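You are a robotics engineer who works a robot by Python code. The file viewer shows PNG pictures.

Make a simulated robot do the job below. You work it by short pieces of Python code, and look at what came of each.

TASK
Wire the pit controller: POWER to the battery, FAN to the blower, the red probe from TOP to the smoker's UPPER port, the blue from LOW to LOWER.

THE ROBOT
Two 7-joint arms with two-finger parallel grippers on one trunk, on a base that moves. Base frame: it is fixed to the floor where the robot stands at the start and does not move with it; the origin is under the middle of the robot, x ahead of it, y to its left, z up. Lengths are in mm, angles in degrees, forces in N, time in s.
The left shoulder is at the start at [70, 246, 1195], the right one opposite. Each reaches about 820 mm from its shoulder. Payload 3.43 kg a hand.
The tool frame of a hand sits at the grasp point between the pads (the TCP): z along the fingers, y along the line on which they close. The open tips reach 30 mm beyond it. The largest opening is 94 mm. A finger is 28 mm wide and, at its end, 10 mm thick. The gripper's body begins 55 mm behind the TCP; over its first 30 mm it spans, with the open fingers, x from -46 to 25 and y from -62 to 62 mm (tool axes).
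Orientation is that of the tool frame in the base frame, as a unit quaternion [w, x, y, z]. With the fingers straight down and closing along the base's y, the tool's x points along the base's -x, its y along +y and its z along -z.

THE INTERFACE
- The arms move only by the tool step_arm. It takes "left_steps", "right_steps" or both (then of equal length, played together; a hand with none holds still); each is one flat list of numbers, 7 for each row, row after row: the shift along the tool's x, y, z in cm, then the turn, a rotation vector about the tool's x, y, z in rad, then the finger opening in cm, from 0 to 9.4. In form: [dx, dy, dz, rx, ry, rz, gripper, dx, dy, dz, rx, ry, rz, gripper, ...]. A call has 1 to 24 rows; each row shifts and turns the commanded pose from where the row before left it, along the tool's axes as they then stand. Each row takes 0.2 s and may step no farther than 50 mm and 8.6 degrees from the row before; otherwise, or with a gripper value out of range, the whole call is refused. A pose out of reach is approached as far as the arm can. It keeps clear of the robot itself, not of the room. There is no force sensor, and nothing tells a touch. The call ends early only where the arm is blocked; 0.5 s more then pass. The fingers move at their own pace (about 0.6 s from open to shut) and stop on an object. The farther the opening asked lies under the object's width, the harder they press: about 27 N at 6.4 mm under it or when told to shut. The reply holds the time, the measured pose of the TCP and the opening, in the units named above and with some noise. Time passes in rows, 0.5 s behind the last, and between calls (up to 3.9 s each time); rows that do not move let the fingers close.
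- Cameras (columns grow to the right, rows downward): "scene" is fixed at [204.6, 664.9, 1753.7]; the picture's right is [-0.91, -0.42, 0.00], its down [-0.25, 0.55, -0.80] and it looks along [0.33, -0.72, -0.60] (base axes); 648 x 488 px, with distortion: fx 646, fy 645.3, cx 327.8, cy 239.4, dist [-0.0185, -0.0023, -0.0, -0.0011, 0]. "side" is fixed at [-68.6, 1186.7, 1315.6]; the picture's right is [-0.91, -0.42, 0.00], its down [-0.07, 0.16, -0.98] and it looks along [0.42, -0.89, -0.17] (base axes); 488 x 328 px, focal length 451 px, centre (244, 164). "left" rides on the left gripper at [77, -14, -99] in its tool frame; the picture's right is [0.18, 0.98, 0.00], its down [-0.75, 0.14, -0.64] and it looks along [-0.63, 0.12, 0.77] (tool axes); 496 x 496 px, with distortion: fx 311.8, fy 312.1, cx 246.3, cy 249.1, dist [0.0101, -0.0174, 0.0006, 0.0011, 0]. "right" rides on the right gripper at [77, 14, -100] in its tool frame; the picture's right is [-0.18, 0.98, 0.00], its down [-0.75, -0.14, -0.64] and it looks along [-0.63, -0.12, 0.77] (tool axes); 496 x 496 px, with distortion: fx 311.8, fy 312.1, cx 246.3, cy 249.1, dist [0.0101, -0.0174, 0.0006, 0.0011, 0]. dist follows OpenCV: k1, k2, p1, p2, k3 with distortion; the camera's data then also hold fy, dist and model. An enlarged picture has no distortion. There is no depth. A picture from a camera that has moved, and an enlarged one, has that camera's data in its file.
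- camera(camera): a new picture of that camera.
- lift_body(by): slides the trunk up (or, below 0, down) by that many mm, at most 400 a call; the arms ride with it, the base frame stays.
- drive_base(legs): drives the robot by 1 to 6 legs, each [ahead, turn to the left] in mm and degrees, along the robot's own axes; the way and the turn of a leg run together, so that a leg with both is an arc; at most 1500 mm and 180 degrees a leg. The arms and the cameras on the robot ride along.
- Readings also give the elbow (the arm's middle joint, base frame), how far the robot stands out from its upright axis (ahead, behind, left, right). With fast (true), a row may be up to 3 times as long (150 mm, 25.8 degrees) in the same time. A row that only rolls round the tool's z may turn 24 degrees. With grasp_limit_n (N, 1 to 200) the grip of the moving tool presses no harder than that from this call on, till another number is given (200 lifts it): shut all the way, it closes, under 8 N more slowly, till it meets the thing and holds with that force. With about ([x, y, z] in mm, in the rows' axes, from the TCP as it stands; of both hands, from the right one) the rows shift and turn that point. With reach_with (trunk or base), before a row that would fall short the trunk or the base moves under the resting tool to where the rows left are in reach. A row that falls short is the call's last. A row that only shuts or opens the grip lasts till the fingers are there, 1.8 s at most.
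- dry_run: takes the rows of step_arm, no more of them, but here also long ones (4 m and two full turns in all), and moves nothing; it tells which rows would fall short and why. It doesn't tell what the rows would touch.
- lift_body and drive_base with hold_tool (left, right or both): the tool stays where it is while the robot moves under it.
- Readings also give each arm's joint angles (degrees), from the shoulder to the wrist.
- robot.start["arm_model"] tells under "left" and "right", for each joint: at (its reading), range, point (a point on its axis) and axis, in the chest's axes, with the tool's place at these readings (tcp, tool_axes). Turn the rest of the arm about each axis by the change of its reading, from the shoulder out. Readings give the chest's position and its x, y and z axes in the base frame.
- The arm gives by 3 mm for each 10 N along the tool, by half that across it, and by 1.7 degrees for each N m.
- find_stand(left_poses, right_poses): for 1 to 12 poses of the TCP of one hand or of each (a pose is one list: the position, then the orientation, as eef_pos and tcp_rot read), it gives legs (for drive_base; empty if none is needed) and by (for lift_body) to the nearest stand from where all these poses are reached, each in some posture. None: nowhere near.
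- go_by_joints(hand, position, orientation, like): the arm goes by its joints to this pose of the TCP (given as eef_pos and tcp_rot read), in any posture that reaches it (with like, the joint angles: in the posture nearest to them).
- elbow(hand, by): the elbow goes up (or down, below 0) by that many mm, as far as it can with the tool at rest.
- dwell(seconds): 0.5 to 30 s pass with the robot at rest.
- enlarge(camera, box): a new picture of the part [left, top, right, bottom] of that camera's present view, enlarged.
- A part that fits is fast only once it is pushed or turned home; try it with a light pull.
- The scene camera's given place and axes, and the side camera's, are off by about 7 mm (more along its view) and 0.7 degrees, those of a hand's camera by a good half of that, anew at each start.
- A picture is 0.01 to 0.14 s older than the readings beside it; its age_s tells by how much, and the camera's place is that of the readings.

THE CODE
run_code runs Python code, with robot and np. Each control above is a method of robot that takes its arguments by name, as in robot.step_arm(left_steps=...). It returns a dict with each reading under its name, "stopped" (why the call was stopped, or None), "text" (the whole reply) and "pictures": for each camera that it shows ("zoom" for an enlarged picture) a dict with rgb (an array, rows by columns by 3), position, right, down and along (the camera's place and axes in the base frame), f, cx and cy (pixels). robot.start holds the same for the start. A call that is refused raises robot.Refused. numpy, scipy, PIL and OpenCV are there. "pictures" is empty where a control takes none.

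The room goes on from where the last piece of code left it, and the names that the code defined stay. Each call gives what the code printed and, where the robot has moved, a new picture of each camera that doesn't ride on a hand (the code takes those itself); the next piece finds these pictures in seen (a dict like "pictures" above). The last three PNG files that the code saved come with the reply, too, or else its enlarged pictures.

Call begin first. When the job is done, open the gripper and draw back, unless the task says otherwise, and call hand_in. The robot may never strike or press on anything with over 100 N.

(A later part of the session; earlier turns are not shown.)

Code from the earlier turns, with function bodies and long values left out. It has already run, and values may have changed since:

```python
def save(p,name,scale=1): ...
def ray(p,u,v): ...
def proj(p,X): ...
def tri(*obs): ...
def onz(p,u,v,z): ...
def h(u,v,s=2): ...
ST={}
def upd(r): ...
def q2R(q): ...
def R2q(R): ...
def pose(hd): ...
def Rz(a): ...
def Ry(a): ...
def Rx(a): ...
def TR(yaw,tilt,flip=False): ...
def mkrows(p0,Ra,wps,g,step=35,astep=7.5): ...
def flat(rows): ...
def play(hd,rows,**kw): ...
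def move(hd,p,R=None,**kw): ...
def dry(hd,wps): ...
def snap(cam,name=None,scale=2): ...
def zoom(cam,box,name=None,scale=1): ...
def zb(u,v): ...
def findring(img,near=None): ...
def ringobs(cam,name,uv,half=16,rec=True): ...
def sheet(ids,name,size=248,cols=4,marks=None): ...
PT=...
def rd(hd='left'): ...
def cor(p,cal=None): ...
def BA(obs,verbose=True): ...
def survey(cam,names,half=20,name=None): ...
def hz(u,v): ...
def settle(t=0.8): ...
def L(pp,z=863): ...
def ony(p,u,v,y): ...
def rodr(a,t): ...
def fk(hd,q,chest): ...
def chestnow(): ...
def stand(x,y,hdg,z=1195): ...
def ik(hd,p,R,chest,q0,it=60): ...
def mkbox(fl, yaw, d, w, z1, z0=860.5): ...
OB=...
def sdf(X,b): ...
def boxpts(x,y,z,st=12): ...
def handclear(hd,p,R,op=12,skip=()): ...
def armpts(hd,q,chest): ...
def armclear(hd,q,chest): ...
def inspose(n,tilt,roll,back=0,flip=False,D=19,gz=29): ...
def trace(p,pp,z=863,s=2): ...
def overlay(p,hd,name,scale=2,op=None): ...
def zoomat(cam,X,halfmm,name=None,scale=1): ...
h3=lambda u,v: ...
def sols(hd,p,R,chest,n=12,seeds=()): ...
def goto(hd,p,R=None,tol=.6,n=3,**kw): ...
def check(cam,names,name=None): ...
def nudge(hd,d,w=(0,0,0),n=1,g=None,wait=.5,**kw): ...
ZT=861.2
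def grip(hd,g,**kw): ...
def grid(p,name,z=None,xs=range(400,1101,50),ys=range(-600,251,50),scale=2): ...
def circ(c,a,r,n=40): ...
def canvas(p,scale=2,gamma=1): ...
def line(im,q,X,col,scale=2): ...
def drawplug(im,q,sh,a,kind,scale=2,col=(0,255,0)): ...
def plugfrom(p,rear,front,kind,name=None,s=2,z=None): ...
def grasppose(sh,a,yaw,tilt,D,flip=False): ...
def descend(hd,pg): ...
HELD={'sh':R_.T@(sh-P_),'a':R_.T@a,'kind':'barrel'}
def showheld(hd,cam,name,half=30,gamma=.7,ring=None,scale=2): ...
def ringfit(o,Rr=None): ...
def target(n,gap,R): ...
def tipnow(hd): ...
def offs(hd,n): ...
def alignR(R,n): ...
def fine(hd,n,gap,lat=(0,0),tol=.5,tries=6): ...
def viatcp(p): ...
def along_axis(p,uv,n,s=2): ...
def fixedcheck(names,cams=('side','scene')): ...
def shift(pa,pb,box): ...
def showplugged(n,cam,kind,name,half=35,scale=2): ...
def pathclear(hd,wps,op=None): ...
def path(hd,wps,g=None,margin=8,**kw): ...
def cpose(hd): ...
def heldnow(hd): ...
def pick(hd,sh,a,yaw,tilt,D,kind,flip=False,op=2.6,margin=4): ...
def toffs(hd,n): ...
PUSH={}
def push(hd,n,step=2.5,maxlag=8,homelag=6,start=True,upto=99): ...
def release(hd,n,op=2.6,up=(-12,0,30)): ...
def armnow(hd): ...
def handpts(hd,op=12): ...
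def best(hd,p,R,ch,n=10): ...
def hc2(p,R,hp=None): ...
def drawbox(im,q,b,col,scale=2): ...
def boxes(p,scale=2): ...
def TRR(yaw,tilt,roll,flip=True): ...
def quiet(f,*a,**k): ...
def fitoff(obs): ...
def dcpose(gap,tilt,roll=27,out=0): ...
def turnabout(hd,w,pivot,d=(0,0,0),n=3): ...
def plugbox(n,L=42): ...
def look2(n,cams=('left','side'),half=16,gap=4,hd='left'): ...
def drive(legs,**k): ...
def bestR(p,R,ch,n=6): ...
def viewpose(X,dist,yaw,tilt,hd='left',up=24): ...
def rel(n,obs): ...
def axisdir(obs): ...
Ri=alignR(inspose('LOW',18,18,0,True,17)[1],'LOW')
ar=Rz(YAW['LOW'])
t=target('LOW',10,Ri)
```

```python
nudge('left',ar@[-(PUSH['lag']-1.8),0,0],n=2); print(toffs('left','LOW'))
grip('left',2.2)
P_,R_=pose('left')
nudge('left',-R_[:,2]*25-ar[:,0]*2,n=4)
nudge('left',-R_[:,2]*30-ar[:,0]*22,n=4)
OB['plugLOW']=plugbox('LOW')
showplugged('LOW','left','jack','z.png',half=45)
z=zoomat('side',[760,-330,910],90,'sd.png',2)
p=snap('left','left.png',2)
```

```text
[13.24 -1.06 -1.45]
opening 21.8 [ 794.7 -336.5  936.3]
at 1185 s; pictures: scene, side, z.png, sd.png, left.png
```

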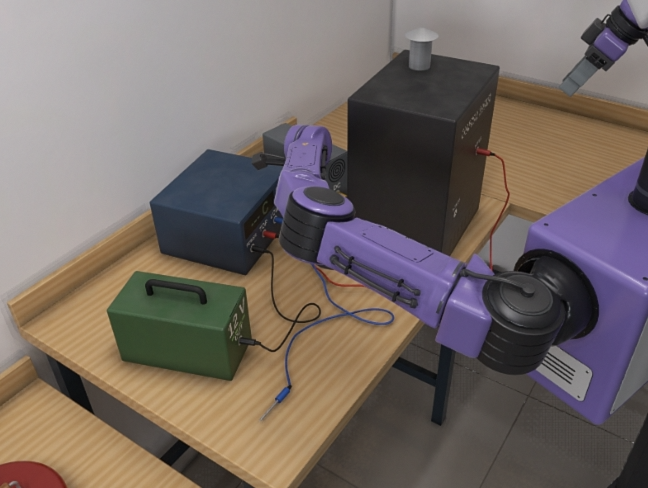

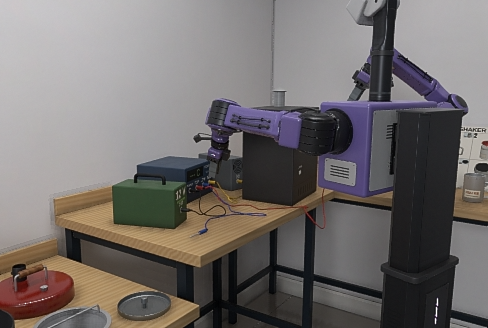

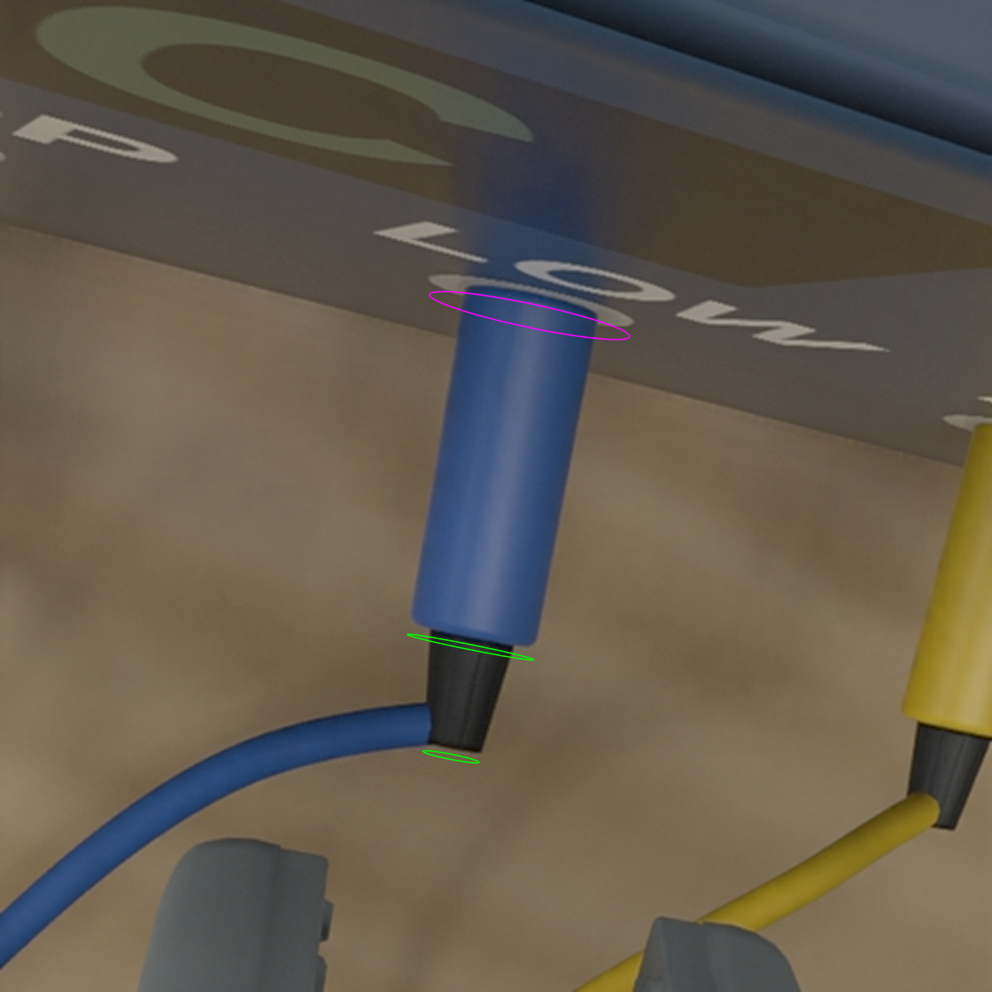

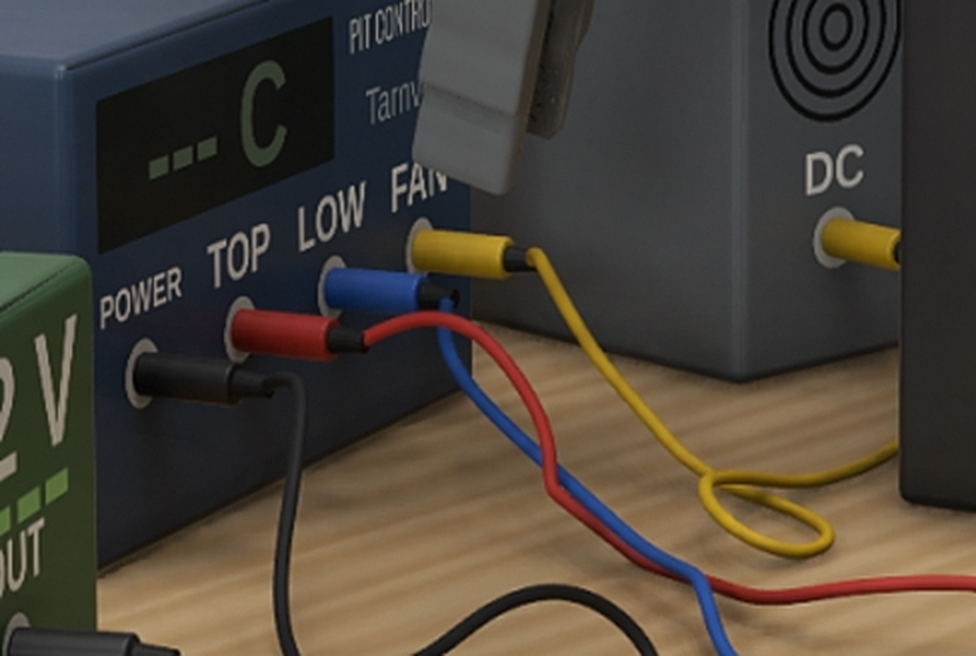

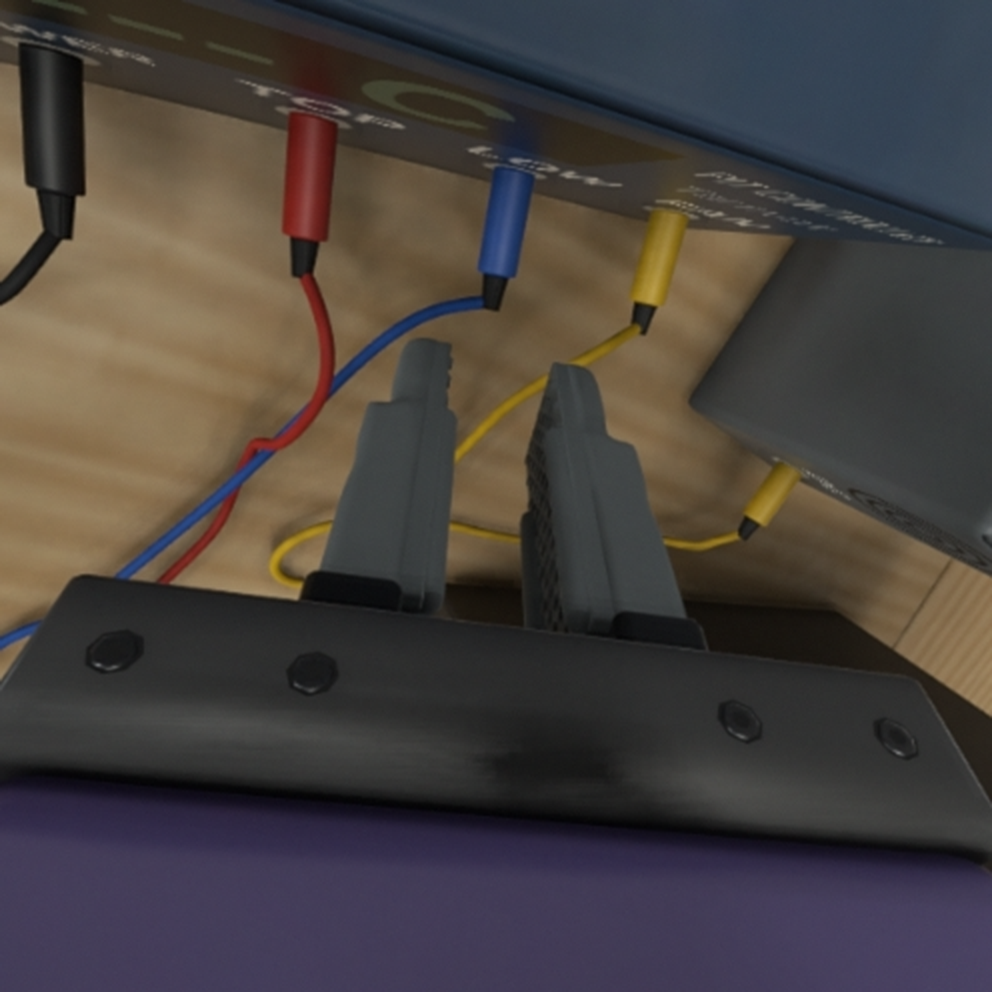

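```python
wps=[([700,-250,1040],TRR(3,10,10)),([600,-100,1080],TR(20,0,True)),([560,70,1080],TR(70,0,True))]
path('left',wps,step=25,astep=7); settle(.5)
print(ST['left_joint angles'],{k:ST[k] for k in ST if 'stand' in k or 'ahead' in k or 'robot' in k})
p=snap('left','left.png',2)
def bR(p,R,ch,n=10):
    s=sols('right',p,R,ch,n); return s[:1]
pg,Rg=grasppose(np.array([590,75,867.]),Rz(103)[:,0],103,21,17.5)
for st in [(76,-124,10),(76,-124,20),(76,-124,30),(60,-60,10),(60,-60,20),(-33,-70,20)]:
    print(st,bR(pg,Rg,stand(*st)),bestR(pg,Rg,stand(*st)))
RL=inspose('LOWER',21,0,D=17.5); print(bestR(*RL,stand(-33,-70,-27)),bestR(*RL,stand(-33,-70,-15)))
```

```text
left at [ 558.8   70.  1078.1] err [-1.2  0.  -1.9] rot err [0.   0.   0.05] open 21.8
[143.7, 101.5, 54.0, 130.0, -31.9, -140.3, 3.4] {'robot x, y, heading': [76.4, -124.0, -26.7], 'stands out': [397.0, 272.0, 605.0, 601.0]}
(76, -124, 10) [(19, (21.3, 'smoker'), [104.0, -4.0, 44.0, 67.0, -20.0, -48.0, -41.0])] (26, (-10.5, 'smoker'), [57.0, 3.0, 119.0, 67.0, -87.0, -98.0, -12.0])
(76, -124, 20) [(29, (41.0, 'smoker'), [112.0, 6.0, 35.0, 82.0, -17.0, -38.0, -44.0])] (43, (-12.2, 'smoker'), [98.0, 20.0, 59.0, 82.0, -51.0, -52.0, -20.0])
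(76, -124, 30) [(36, (20.1, 'smoker'), [113.0, 27.0, 39.0, 95.0, 118.0, 37.0, 136.0])] (50, (-20.1, 'smoker'), [98.0, 38.0, 60.0, 94.0, -62.0, -52.0, -11.0])
(60, -60, 10) [(33, (20.8, 'smoker'), [103.0, 10.0, 49.0, 75.0, 122.0, 50.0, 115.0])] (34, (-7.1, 'smoker'), [60.0, 16.0, 113.0, 75.0, -79.0, -94.0, -14.0])
(60, -60, 20) [(41, (50.9, 'smoker'), [114.0, 18.0, 35.0, 89.0, -25.0, -38.0, -45.0])] (55, (-19.8, 'smoker'), [87.0, 35.0, 74.0, 89.0, -63.0, -64.0, -17.0])
(-33, -70, 20) [(41, (46.5, 'smoker'), [96.0, 18.0, 52.0, 60.0, 120.0, 60.0, 103.0])] (41, (48.7, 'smoker'), [97.0, 18.0, 50.0, 60.0, 123.0, 60.0, 102.0])
(42, (30.1, 'smoker'), [121.0, 33.0, 51.0, 102.0, -66.0, -57.0, 54.0]) (29, (29.3, 'smoker'), [136.0, 48.0, 34.0, 115.0, -71.0, -55.0, 59.0])
at 1190 s; pictures: scene, side, left.png
```

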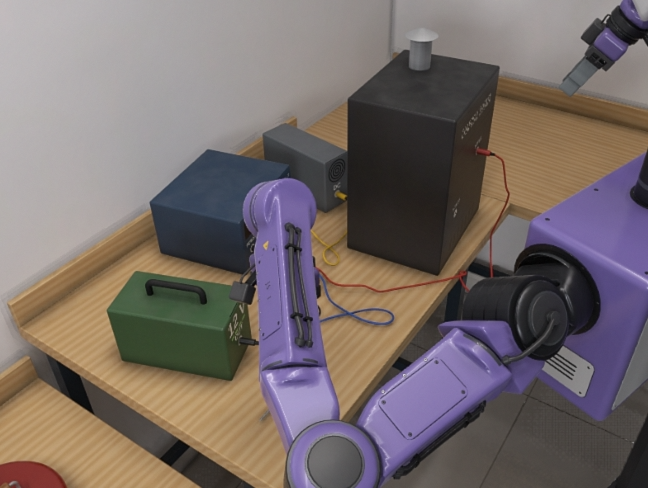

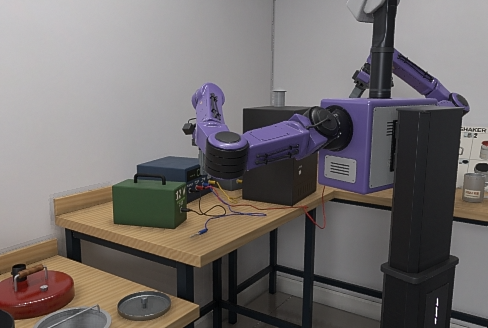

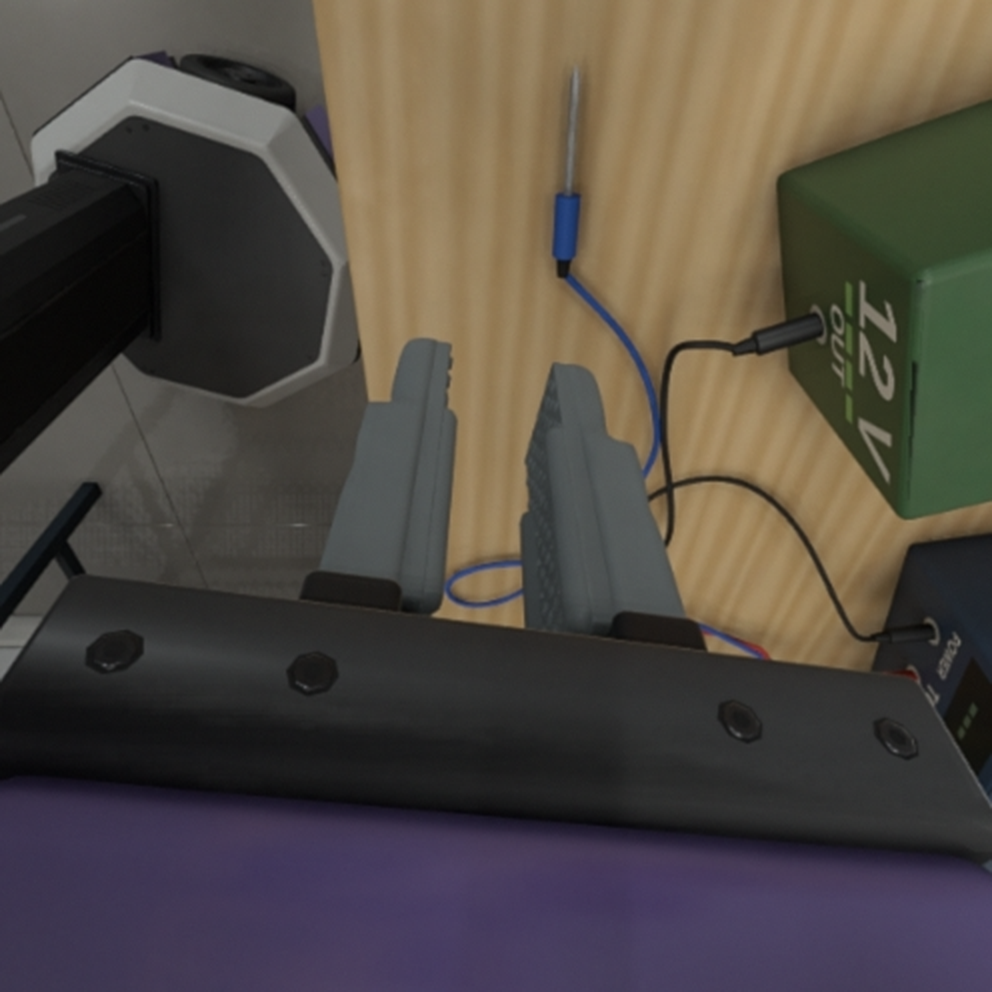

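```python
for st in [(-33,-70,-27),(-33,-70,-40),(20,-97,-27),(20,-97,-40),(76,-124,-27),(76,-124,-40)]:
  for roll in(0,20,35):
    pi,Ri=inspose('LOWER',21,roll,0,False,17.5)
    s=sols('left',pi,Ri,stand(*st),8)
    print(st,roll,min(hc2(pi,Ri,handpts('left',22)).values()),s[:1])
for st in [(0,60,10),(0,100,10),(-33,0,15),(30,100,0)]:
    print(st,bestR(pg,Rg,stand(*st)))
```

```text
(-33, -70, -27) 0 (3.3, 'smoker') [(10, (30.5, 'smoker'), [89.0, -13.0, 90.0, 55.0, -77.0, -110.0, 128.0])]
(-33, -70, -27) 20 (3.4, 'smoker') [(22, (31.2, 'smoker'), [108.0, -1.0, 66.0, 80.0, -77.0, -66.0, 132.0])]
(-33, -70, -27) 35 (3.4, 'smoker') [(32, (48.8, 'smoker'), [103.0, 9.0, 69.0, 92.0, 49.0, 56.0, -66.0])]
(-33, -70, -40) 0 (3.3, 'smoker') [(32, (32.7, 'smoker'), [96.0, 9.0, 80.0, 77.0, -68.0, -107.0, 140.0])]
(-33, -70, -40) 20 (3.4, 'smoker') [(30, (33.4, 'smoker'), [115.0, 16.0, 58.0, 96.0, -79.0, -65.0, 142.0])]
(-33, -70, -40) 35 (3.4, 'smoker') [(17, (41.4, 'smoker'), [106.0, 28.0, 66.0, 107.0, -106.0, -62.0, 155.0])]
(20, -97, -27) 0 (3.3, 'smoker') [(12, (31.8, 'smoker'), [106.0, -11.0, 71.0, 73.0, -60.0, -96.0, 135.0])]
(20, -97, -27) 20 (3.4, 'smoker') [(25, (34.0, 'smoker'), [108.0, 2.0, 70.0, 93.0, -82.0, -73.0, 145.0])]
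(20, -97, -27) 35 (3.4, 'smoker') [(12, (42.2, 'smoker'), [113.0, 7.0, 62.0, 104.0, -103.0, -54.0, 160.0])]
(20, -97, -40) 0 (3.3, 'smoker') [(23, (21.9, 'smoker'), [104.0, 10.0, 74.0, 89.0, -63.0, -103.0, 149.0])]
(20, -97, -40) 20 (3.4, 'smoker') [(24, (34.6, 'smoker'), [137.0, 1.0, 42.0, 107.0, -71.0, -44.0, 147.0])]
(20, -97, -40) 35 (3.4, 'smoker') [(27, (49.2, 'smoker'), [109.0, 27.0, 64.0, 117.0, 36.0, 67.0, -49.0])]
(76, -124, -27) 0 (3.3, 'smoker') [(10, (30.4, 'smoker'), [120.0, -13.0, 64.0, 86.0, -51.0, -84.0, 140.0])]
(76, -124, -27) 20 (3.4, 'smoker') [(28, (35.4, 'smoker'), [68.0, 5.0, 104.0, 104.0, 1.0, 121.0, -105.0])]
(76, -124, -27) 35 (3.4, 'smoker') [(29, (50.0, 'smoker'), [69.0, 14.0, 98.0, 115.0, 6.0, 99.0, -84.0])]
(76, -124, -40) 0 (3.3, 'smoker') [(17, (7.0, 'smoker'), [115.0, 6.0, 66.0, 99.0, -57.0, -94.0, 155.0])]
(76, -124, -40) 20 (3.4, 'smoker') [(28, (35.8, 'smoker'), [122.0, 13.0, 60.0, 116.0, 59.0, 72.0, -53.0])]
(76, -124, -40) 35 (3.4, 'smoker') [(18, (53.7, 'smoker'), [135.0, 8.0, 47.0, 126.0, 45.0, 50.0, -16.0])]
(0, 60, 10) (55, (54.3, 'batt'), [82.0, 32.0, 81.0, 73.0, -53.0, -75.0, -37.0])
(0, 100, 10) (60, (54.9, 'batt'), [91.0, 37.0, 68.0, 77.0, -45.0, -68.0, -44.0])
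(-33, 0, 15) (50, (54.3, 'batt'), [82.0, 27.0, 81.0, 62.0, -51.0, -75.0, -37.0])
(30, 100, 0) (48, (54.3, 'batt'), [78.0, 25.0, 87.0, 72.0, -56.0, -80.0, -38.0])
at 1190 s; pictures: none, as the robot has not moved
```

```python
print(bestR(*RL,stand(-6,50,-27)),bestR(*RL,stand(-6,50,-35)))
pv,Rv=viewpose(PT['LOWER'],310,-58,55,up=20); pv2,Rv2=viewpose(PT['LOWER'],300,-80,55,up=20)
for hh in(-27,-35): print(pv,sols('left',pv,Rv,stand(-6,50,hh),8)[:1],sols('left',pv2+[-25,0,0],Rv2,stand(-6,50,hh),8)[:1])
move('left',pose('left')[0]+[0,0,30],None)
drive([[-300,0]])
drive([[0,39]])
print(ST['stands out'],pose('right')[0],ST['left_elbow'],ST['right_elbow'])
```

```text
(47, (33.0, 'smoker'), [108.0, 53.0, 66.0, 97.0, -68.0, -70.0, 39.0]) (57, (34.1, 'smoker'), [105.0, 38.0, 68.0, 87.0, -64.0, -68.0, 34.0])
[ 343.67 -286.87 1069.26] [(33, (193.8, 'table'), [75.0, 10.0, 98.0, 111.0, -0.0, 93.0, -139.0])] [(33, (190.8, 'smoker'), [113.0, 21.0, 66.0, 111.0, -123.0, -35.0, 80.0])]
[ 343.67 -286.87 1069.26] [(26, (211.0, 'smoker'), [125.0, 10.0, 60.0, 118.0, -115.0, -65.0, 126.0])] [(25, (190.8, 'smoker'), [105.0, 35.0, 72.0, 119.0, -122.0, -46.0, 79.0])]
left at [ 560.8   69.3 1108. ] err [ 1.9 -0.7  0. ] rot err [0. 0. 0.] open 21.8
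drive None [-191.3, 10.5, -27.0] [ 297.7  203.1 1107.4]
drive None [-191.2, 8.0, 11.9] [  65.1  466.6 1108.1]
[397.0, 272.0, 604.0, 602.0] [ 221.  -190.8 1260.4] [-231.6, 549.8, 1171.2] [19.5, -491.2, 1231.9]
at 1195 s; pictures: scene, side
```

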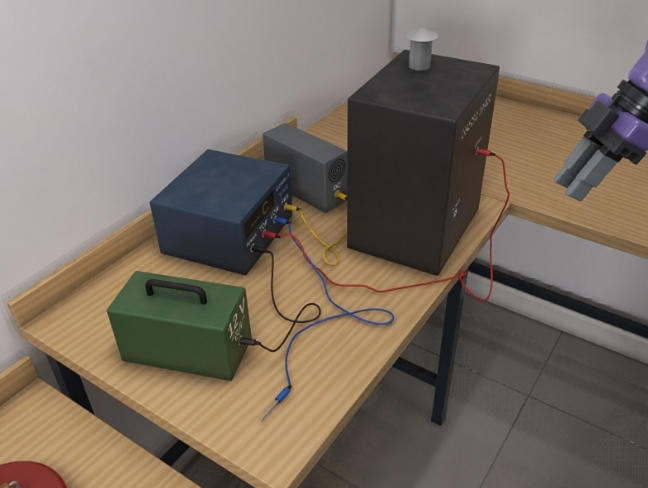

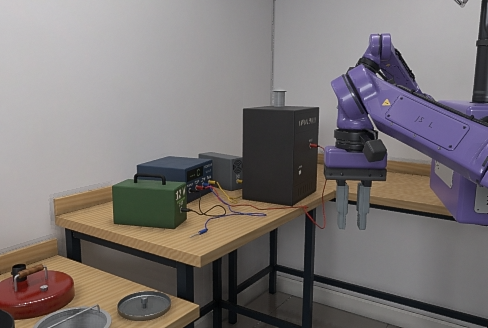

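```python
z=zoomat('scene',[590,-120,862],260,'sc.png',2)
drive([[190,0]])
print(pose('right'),ST['right_joint angles'],armnow('right'))
shp,ap,yawp=plugfrom(p,(565,258),(568,196),'probe')
pg,Rg=grasppose(shp,ap,yawp,21,17.5)
wps=[([480,-60,1150],TR(65,15)),(pg+[0,0,130],Rg),(pg+[0,0,55],Rg)]
print(pathclear('right',wps)); dry('right',wps+[(pg,Rg)])
```

```text
drive None [-2.4, 52.6, 12.0] [ 251.3  507.1 1109. ]
(array([ 407. , -149.8, 1260.7]), array([[-0.7 , -0.59,  0.41],
       [-0.51,  0.81,  0.29],
       [-0.5 ,  0.  , -0.87]])) [128.6, 86.7, 100.0, 131.1, -27.3, -118.9, 67.3] (152.9, 'smoker')
shoulder [593.72  63.01 867.2 ] yaw 82.8 len 28.4
{'finger': (50.6, 'plugOUT'), 'body': (55.1, 'batt'), 'neck': (100.6, 'batt'), 'cam': (136.9, 'batt'), 'wrist': (132.8, 'batt')}
every row is in reach
at 1198 s; pictures: scene, side, sc.png
```

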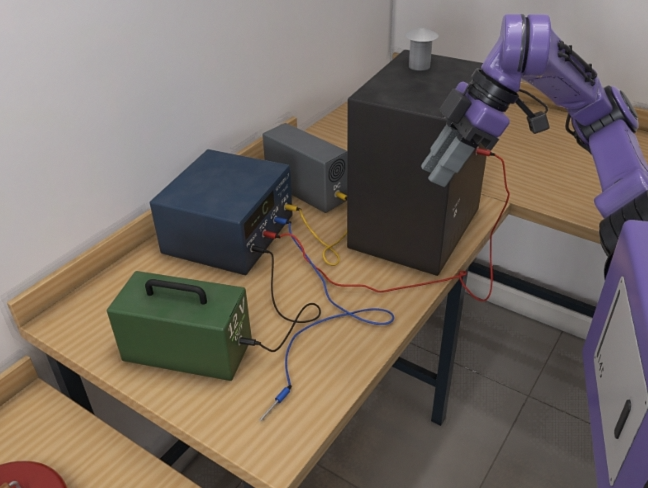

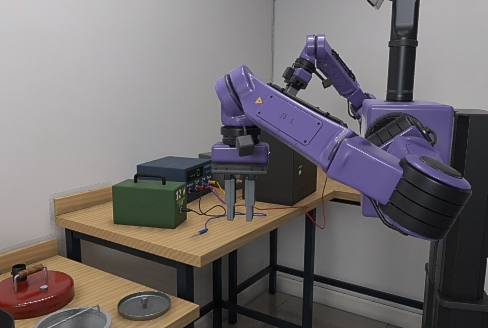

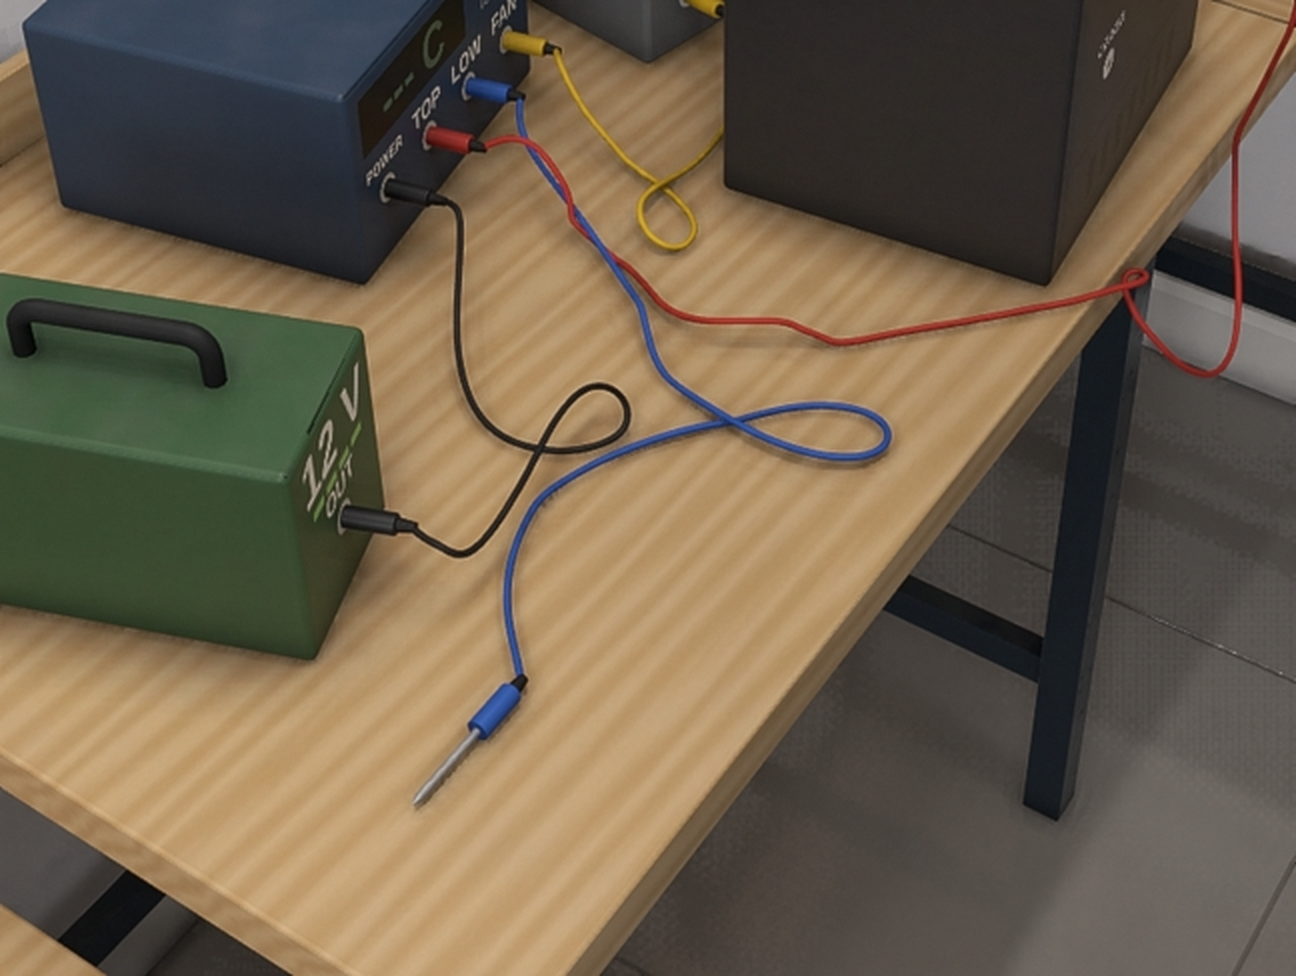

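```python
for w in wps:
    path('right',[w],g=2.6,step=28,astep=7); print(ST['right_joint angles'],armnow('right'))
settle(.6)
z=zoomat('right',shp-5*ap,45,'z.png',2)
p=snap('right','right.png',2)
```

```text
right at [ 479.4  -59.4 1148.9] err [-0.6  0.6 -1.1] rot err [0.07 0.04 0.21] open 25.6
[110.8, 65.2, 90.4, 117.8, -39.6, -106.3, 35.2] (65.1, 'smoker')
right at [ 590.3   34.3 1026.5] err [ 0.12 -0.68  2.08] rot err [ 0.16  0.11 -0.12] open 25.6
[90.2, 43.6, 91.3, 89.5, -55.8, -85.9, -1.0] (28.7, 'smoker')
right at [591.6  35.1 949.5] err [1.42 0.12 0.08] rot err [-0.34 -0.   -0.23] open 25.6
[82.5, 42.3, 89.3, 87.5, -64.2, -77.2, -5.7] (30.3, 'smoker')
at 1203 s; pictures: scene, side, z.png, right.png
```

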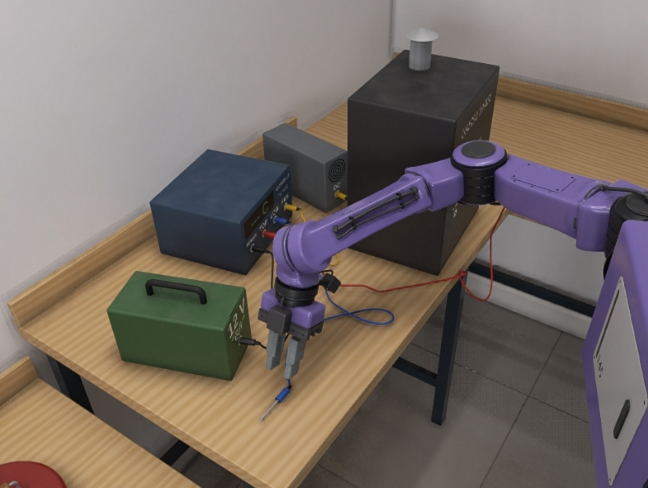

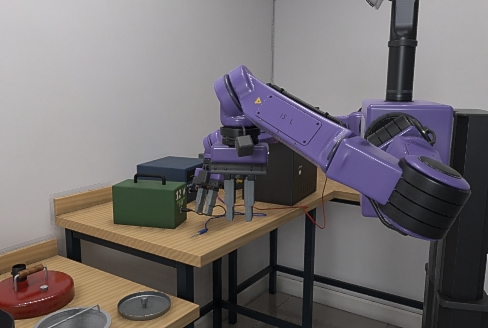

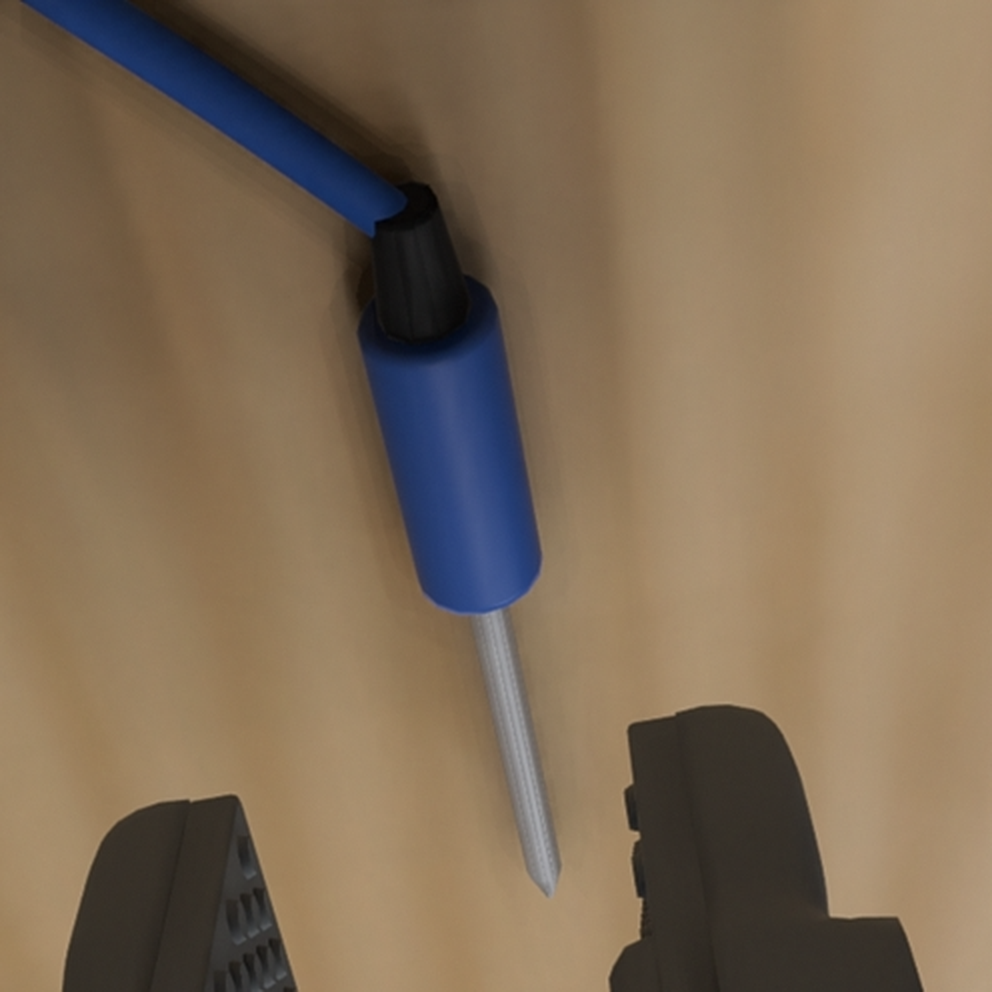

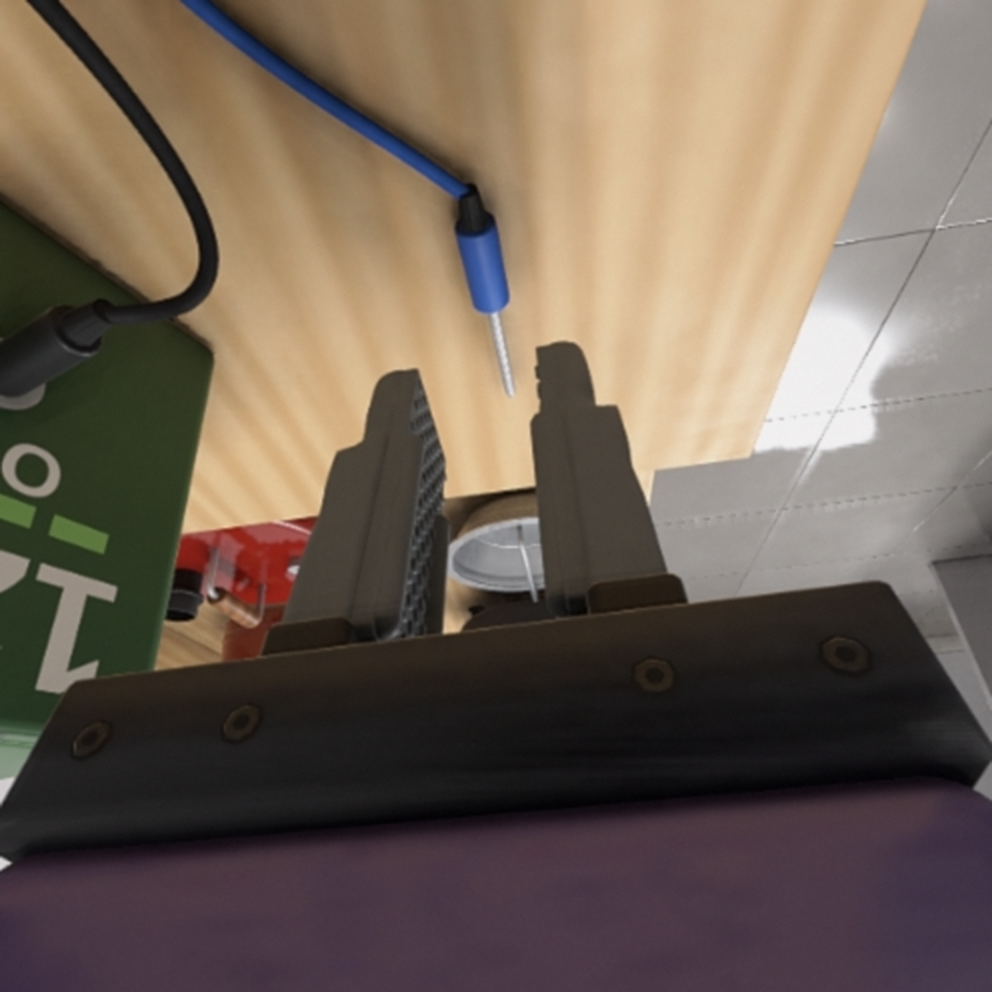

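```python
shp,ap,yawp=plugfrom(z,(428,318),(480,571),'probe')
q=cor(z); tp=onz(q,*h(549,896,2),ZT+6); print('tip',tp,np.linalg.norm(tp-shp),np.degrees(np.arctan2(*(tp-shp)[1::-1])))
print(ST['right_elbow'])
upd(robot.elbow(hand='right',by=50)); print(ST['right_elbow'],ST['right_joint angles'],armnow('right'),pose('right')[0])
pg,Rg=grasppose(shp,ap,yawp,21,17.5); print(hc2(pg,Rg,handpts('right',26)))
```

```text
shoulder [597.18  65.93 867.2 ] yaw 81.2 len 27.8
tip [604.51 115.01 867.2 ] 49.62361970197721 81.50437722204154
[378.2, -293.6, 1164.8]
[383.4, -285.7, 1212.9] [96.1, 40.4, 70.1, 87.4, -56.4, -65.5, -11.6] (30.8, 'smoker') [591.6  34.7 949.2]
{'finger': (1.1, 'table'), 'body': (28.2, 'plugOUT'), 'neck': (77.4, 'batt'), 'cam': (86.2, 'table'), 'wrist': (95.8, 'batt')}
at 1204 s; pictures: scene, side
```

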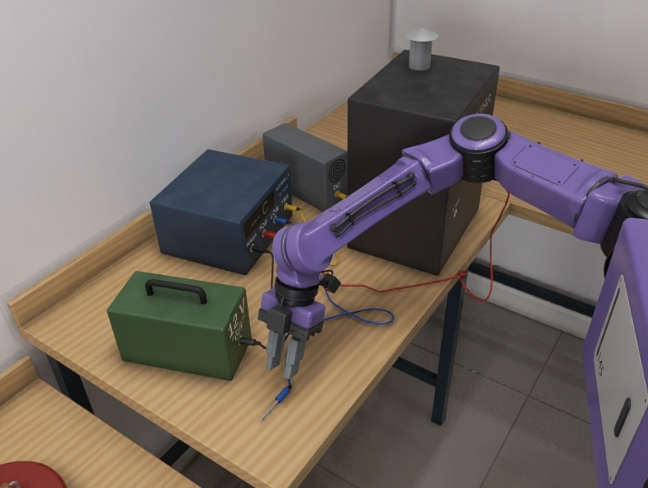

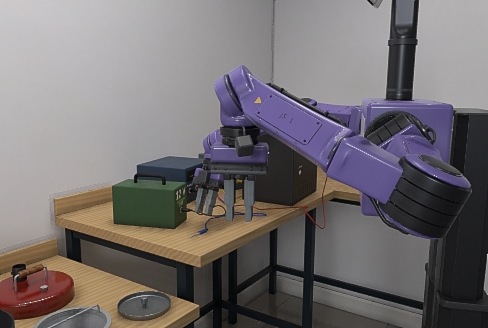

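```python
pick('right',shp,ap,yawp,21,17.5,'probe',flip=False,op=2.4)
HELD['sh'][1]=-4.1
print(armnow('right'))
nudge('right',[0,0,25],n=3)
showheld('right','right','z.png',half=35)
z2=zoomat('scene',heldnow('right')[0],70,'sc.png',2)
print(ST['right_opening'],HELD)
```

```text
right at [590.6  36.6 910.7] err [ 0.31 -1.81  0.28] rot [0.1  0.12 0.06] open 24.2 q [ 93.  39.  68.  86. -59. -60. -13.]
down [-0.79  1.09 -0.52]
opening 10.1 [589.5  39.3 893.7]
{'sh': array([-15.82,  -2.6 ,  36.06]), 'a': array([-0.93,  0.  ,  0.36]), 'kind': 'probe'}
(36.0, 'smoker')
10.1 {'sh': array([-15.82,  -4.1 ,  36.06]), 'a': array([-0.93,  0.  ,  0.36]), 'kind': 'probe'}
at 1213 s; pictures: scene, side, z.png, sc.png
```

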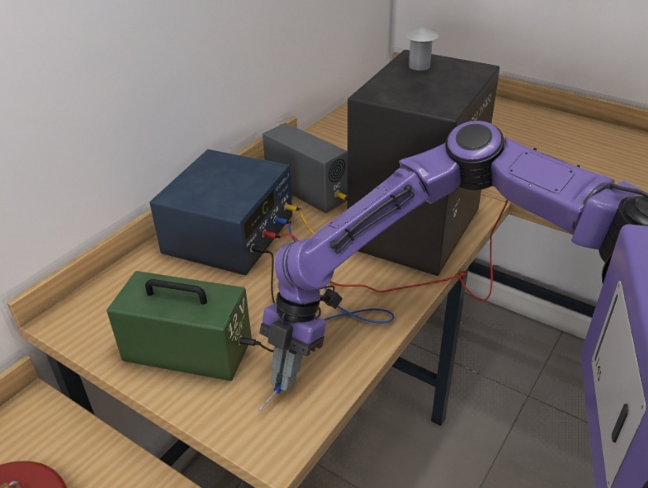

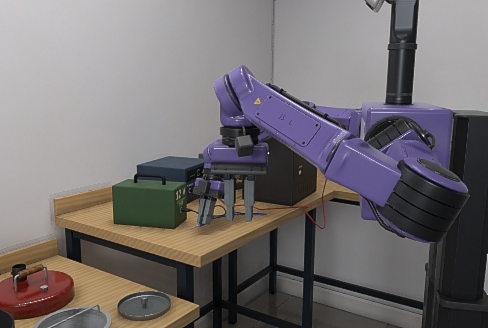

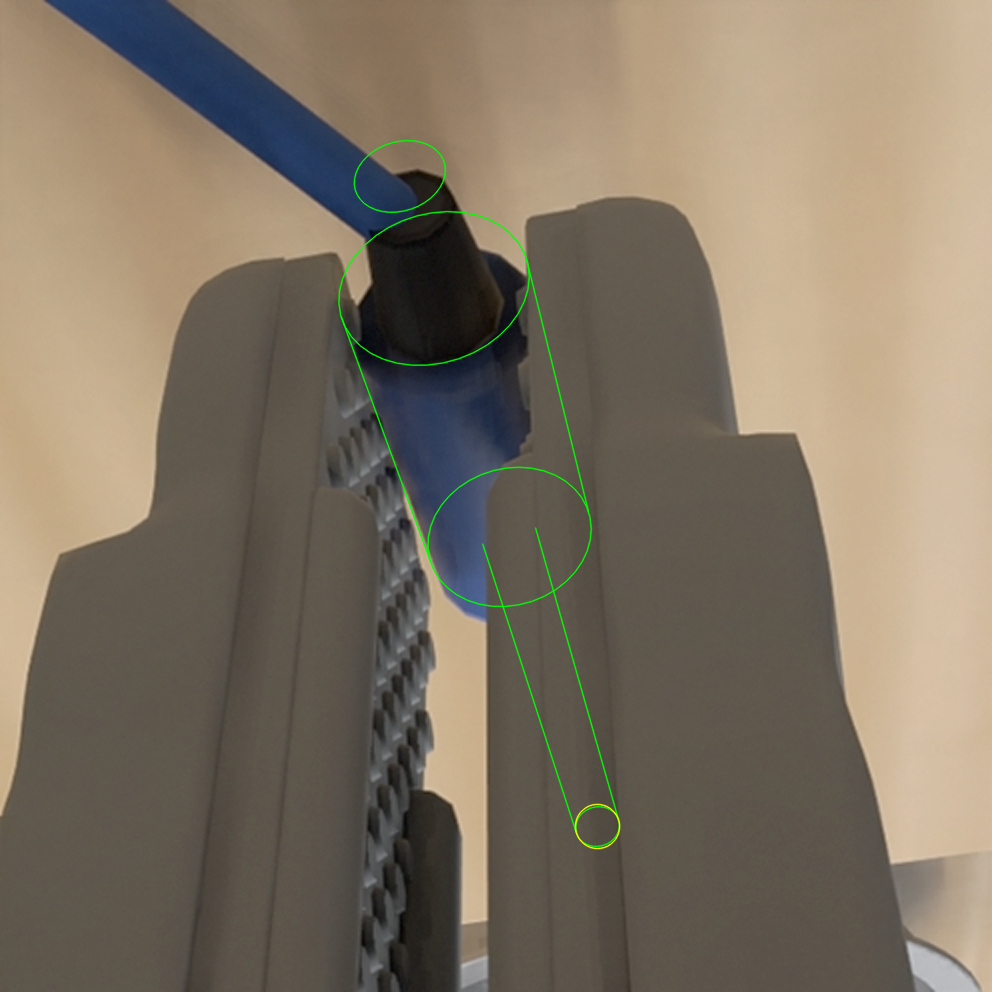

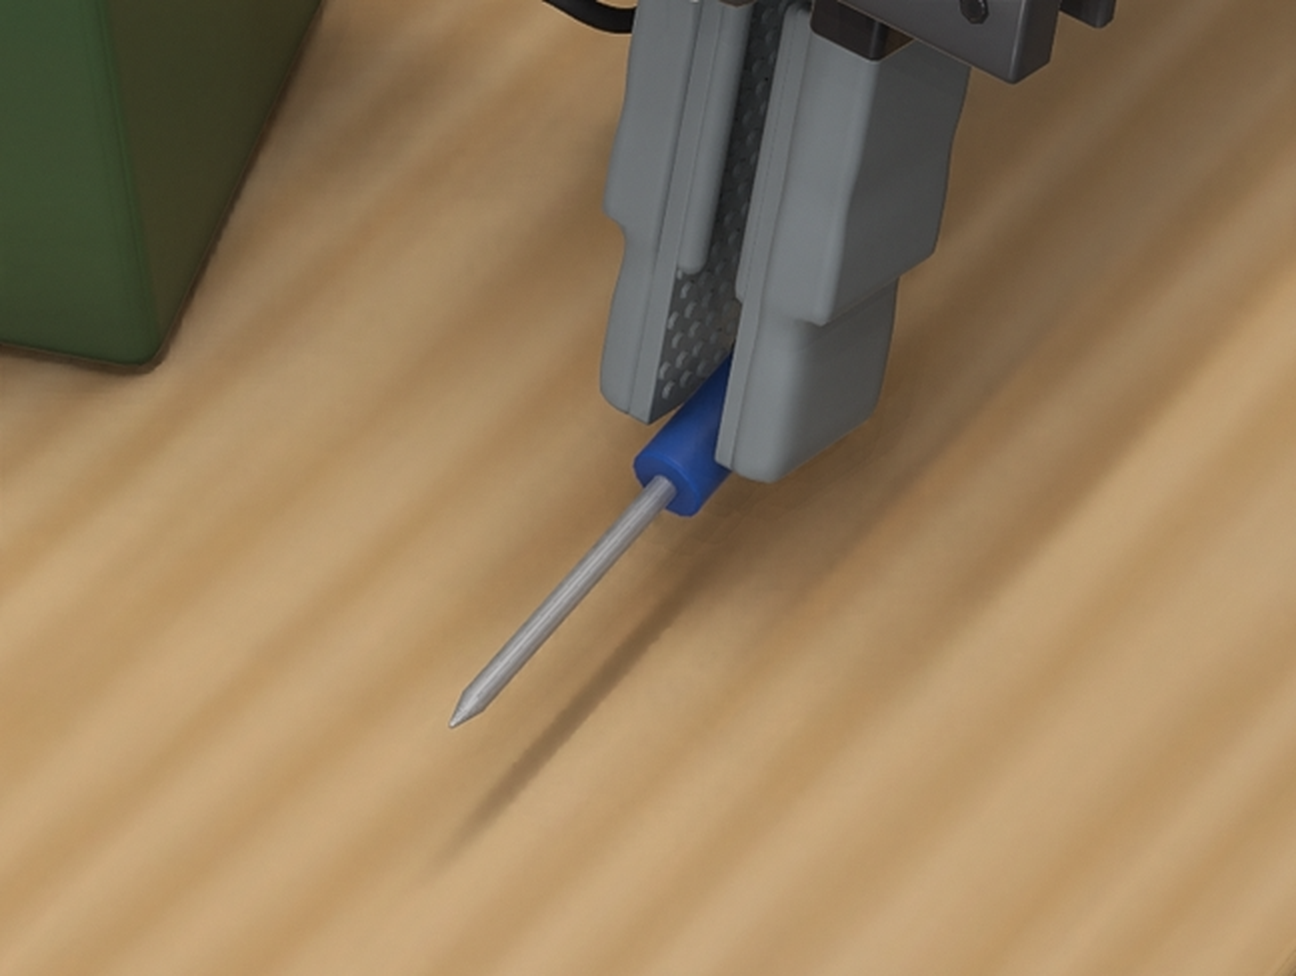

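```python
zr=showheld('right','right','z.png',half=35)
showheld('right','side','sd.png',half=45)
showheld('right','scene','sc.png',half=60)
print(ST['right_opening'])
```

```text
10.1
at 1213 s; pictures: z.png, sd.png, sc.png
```

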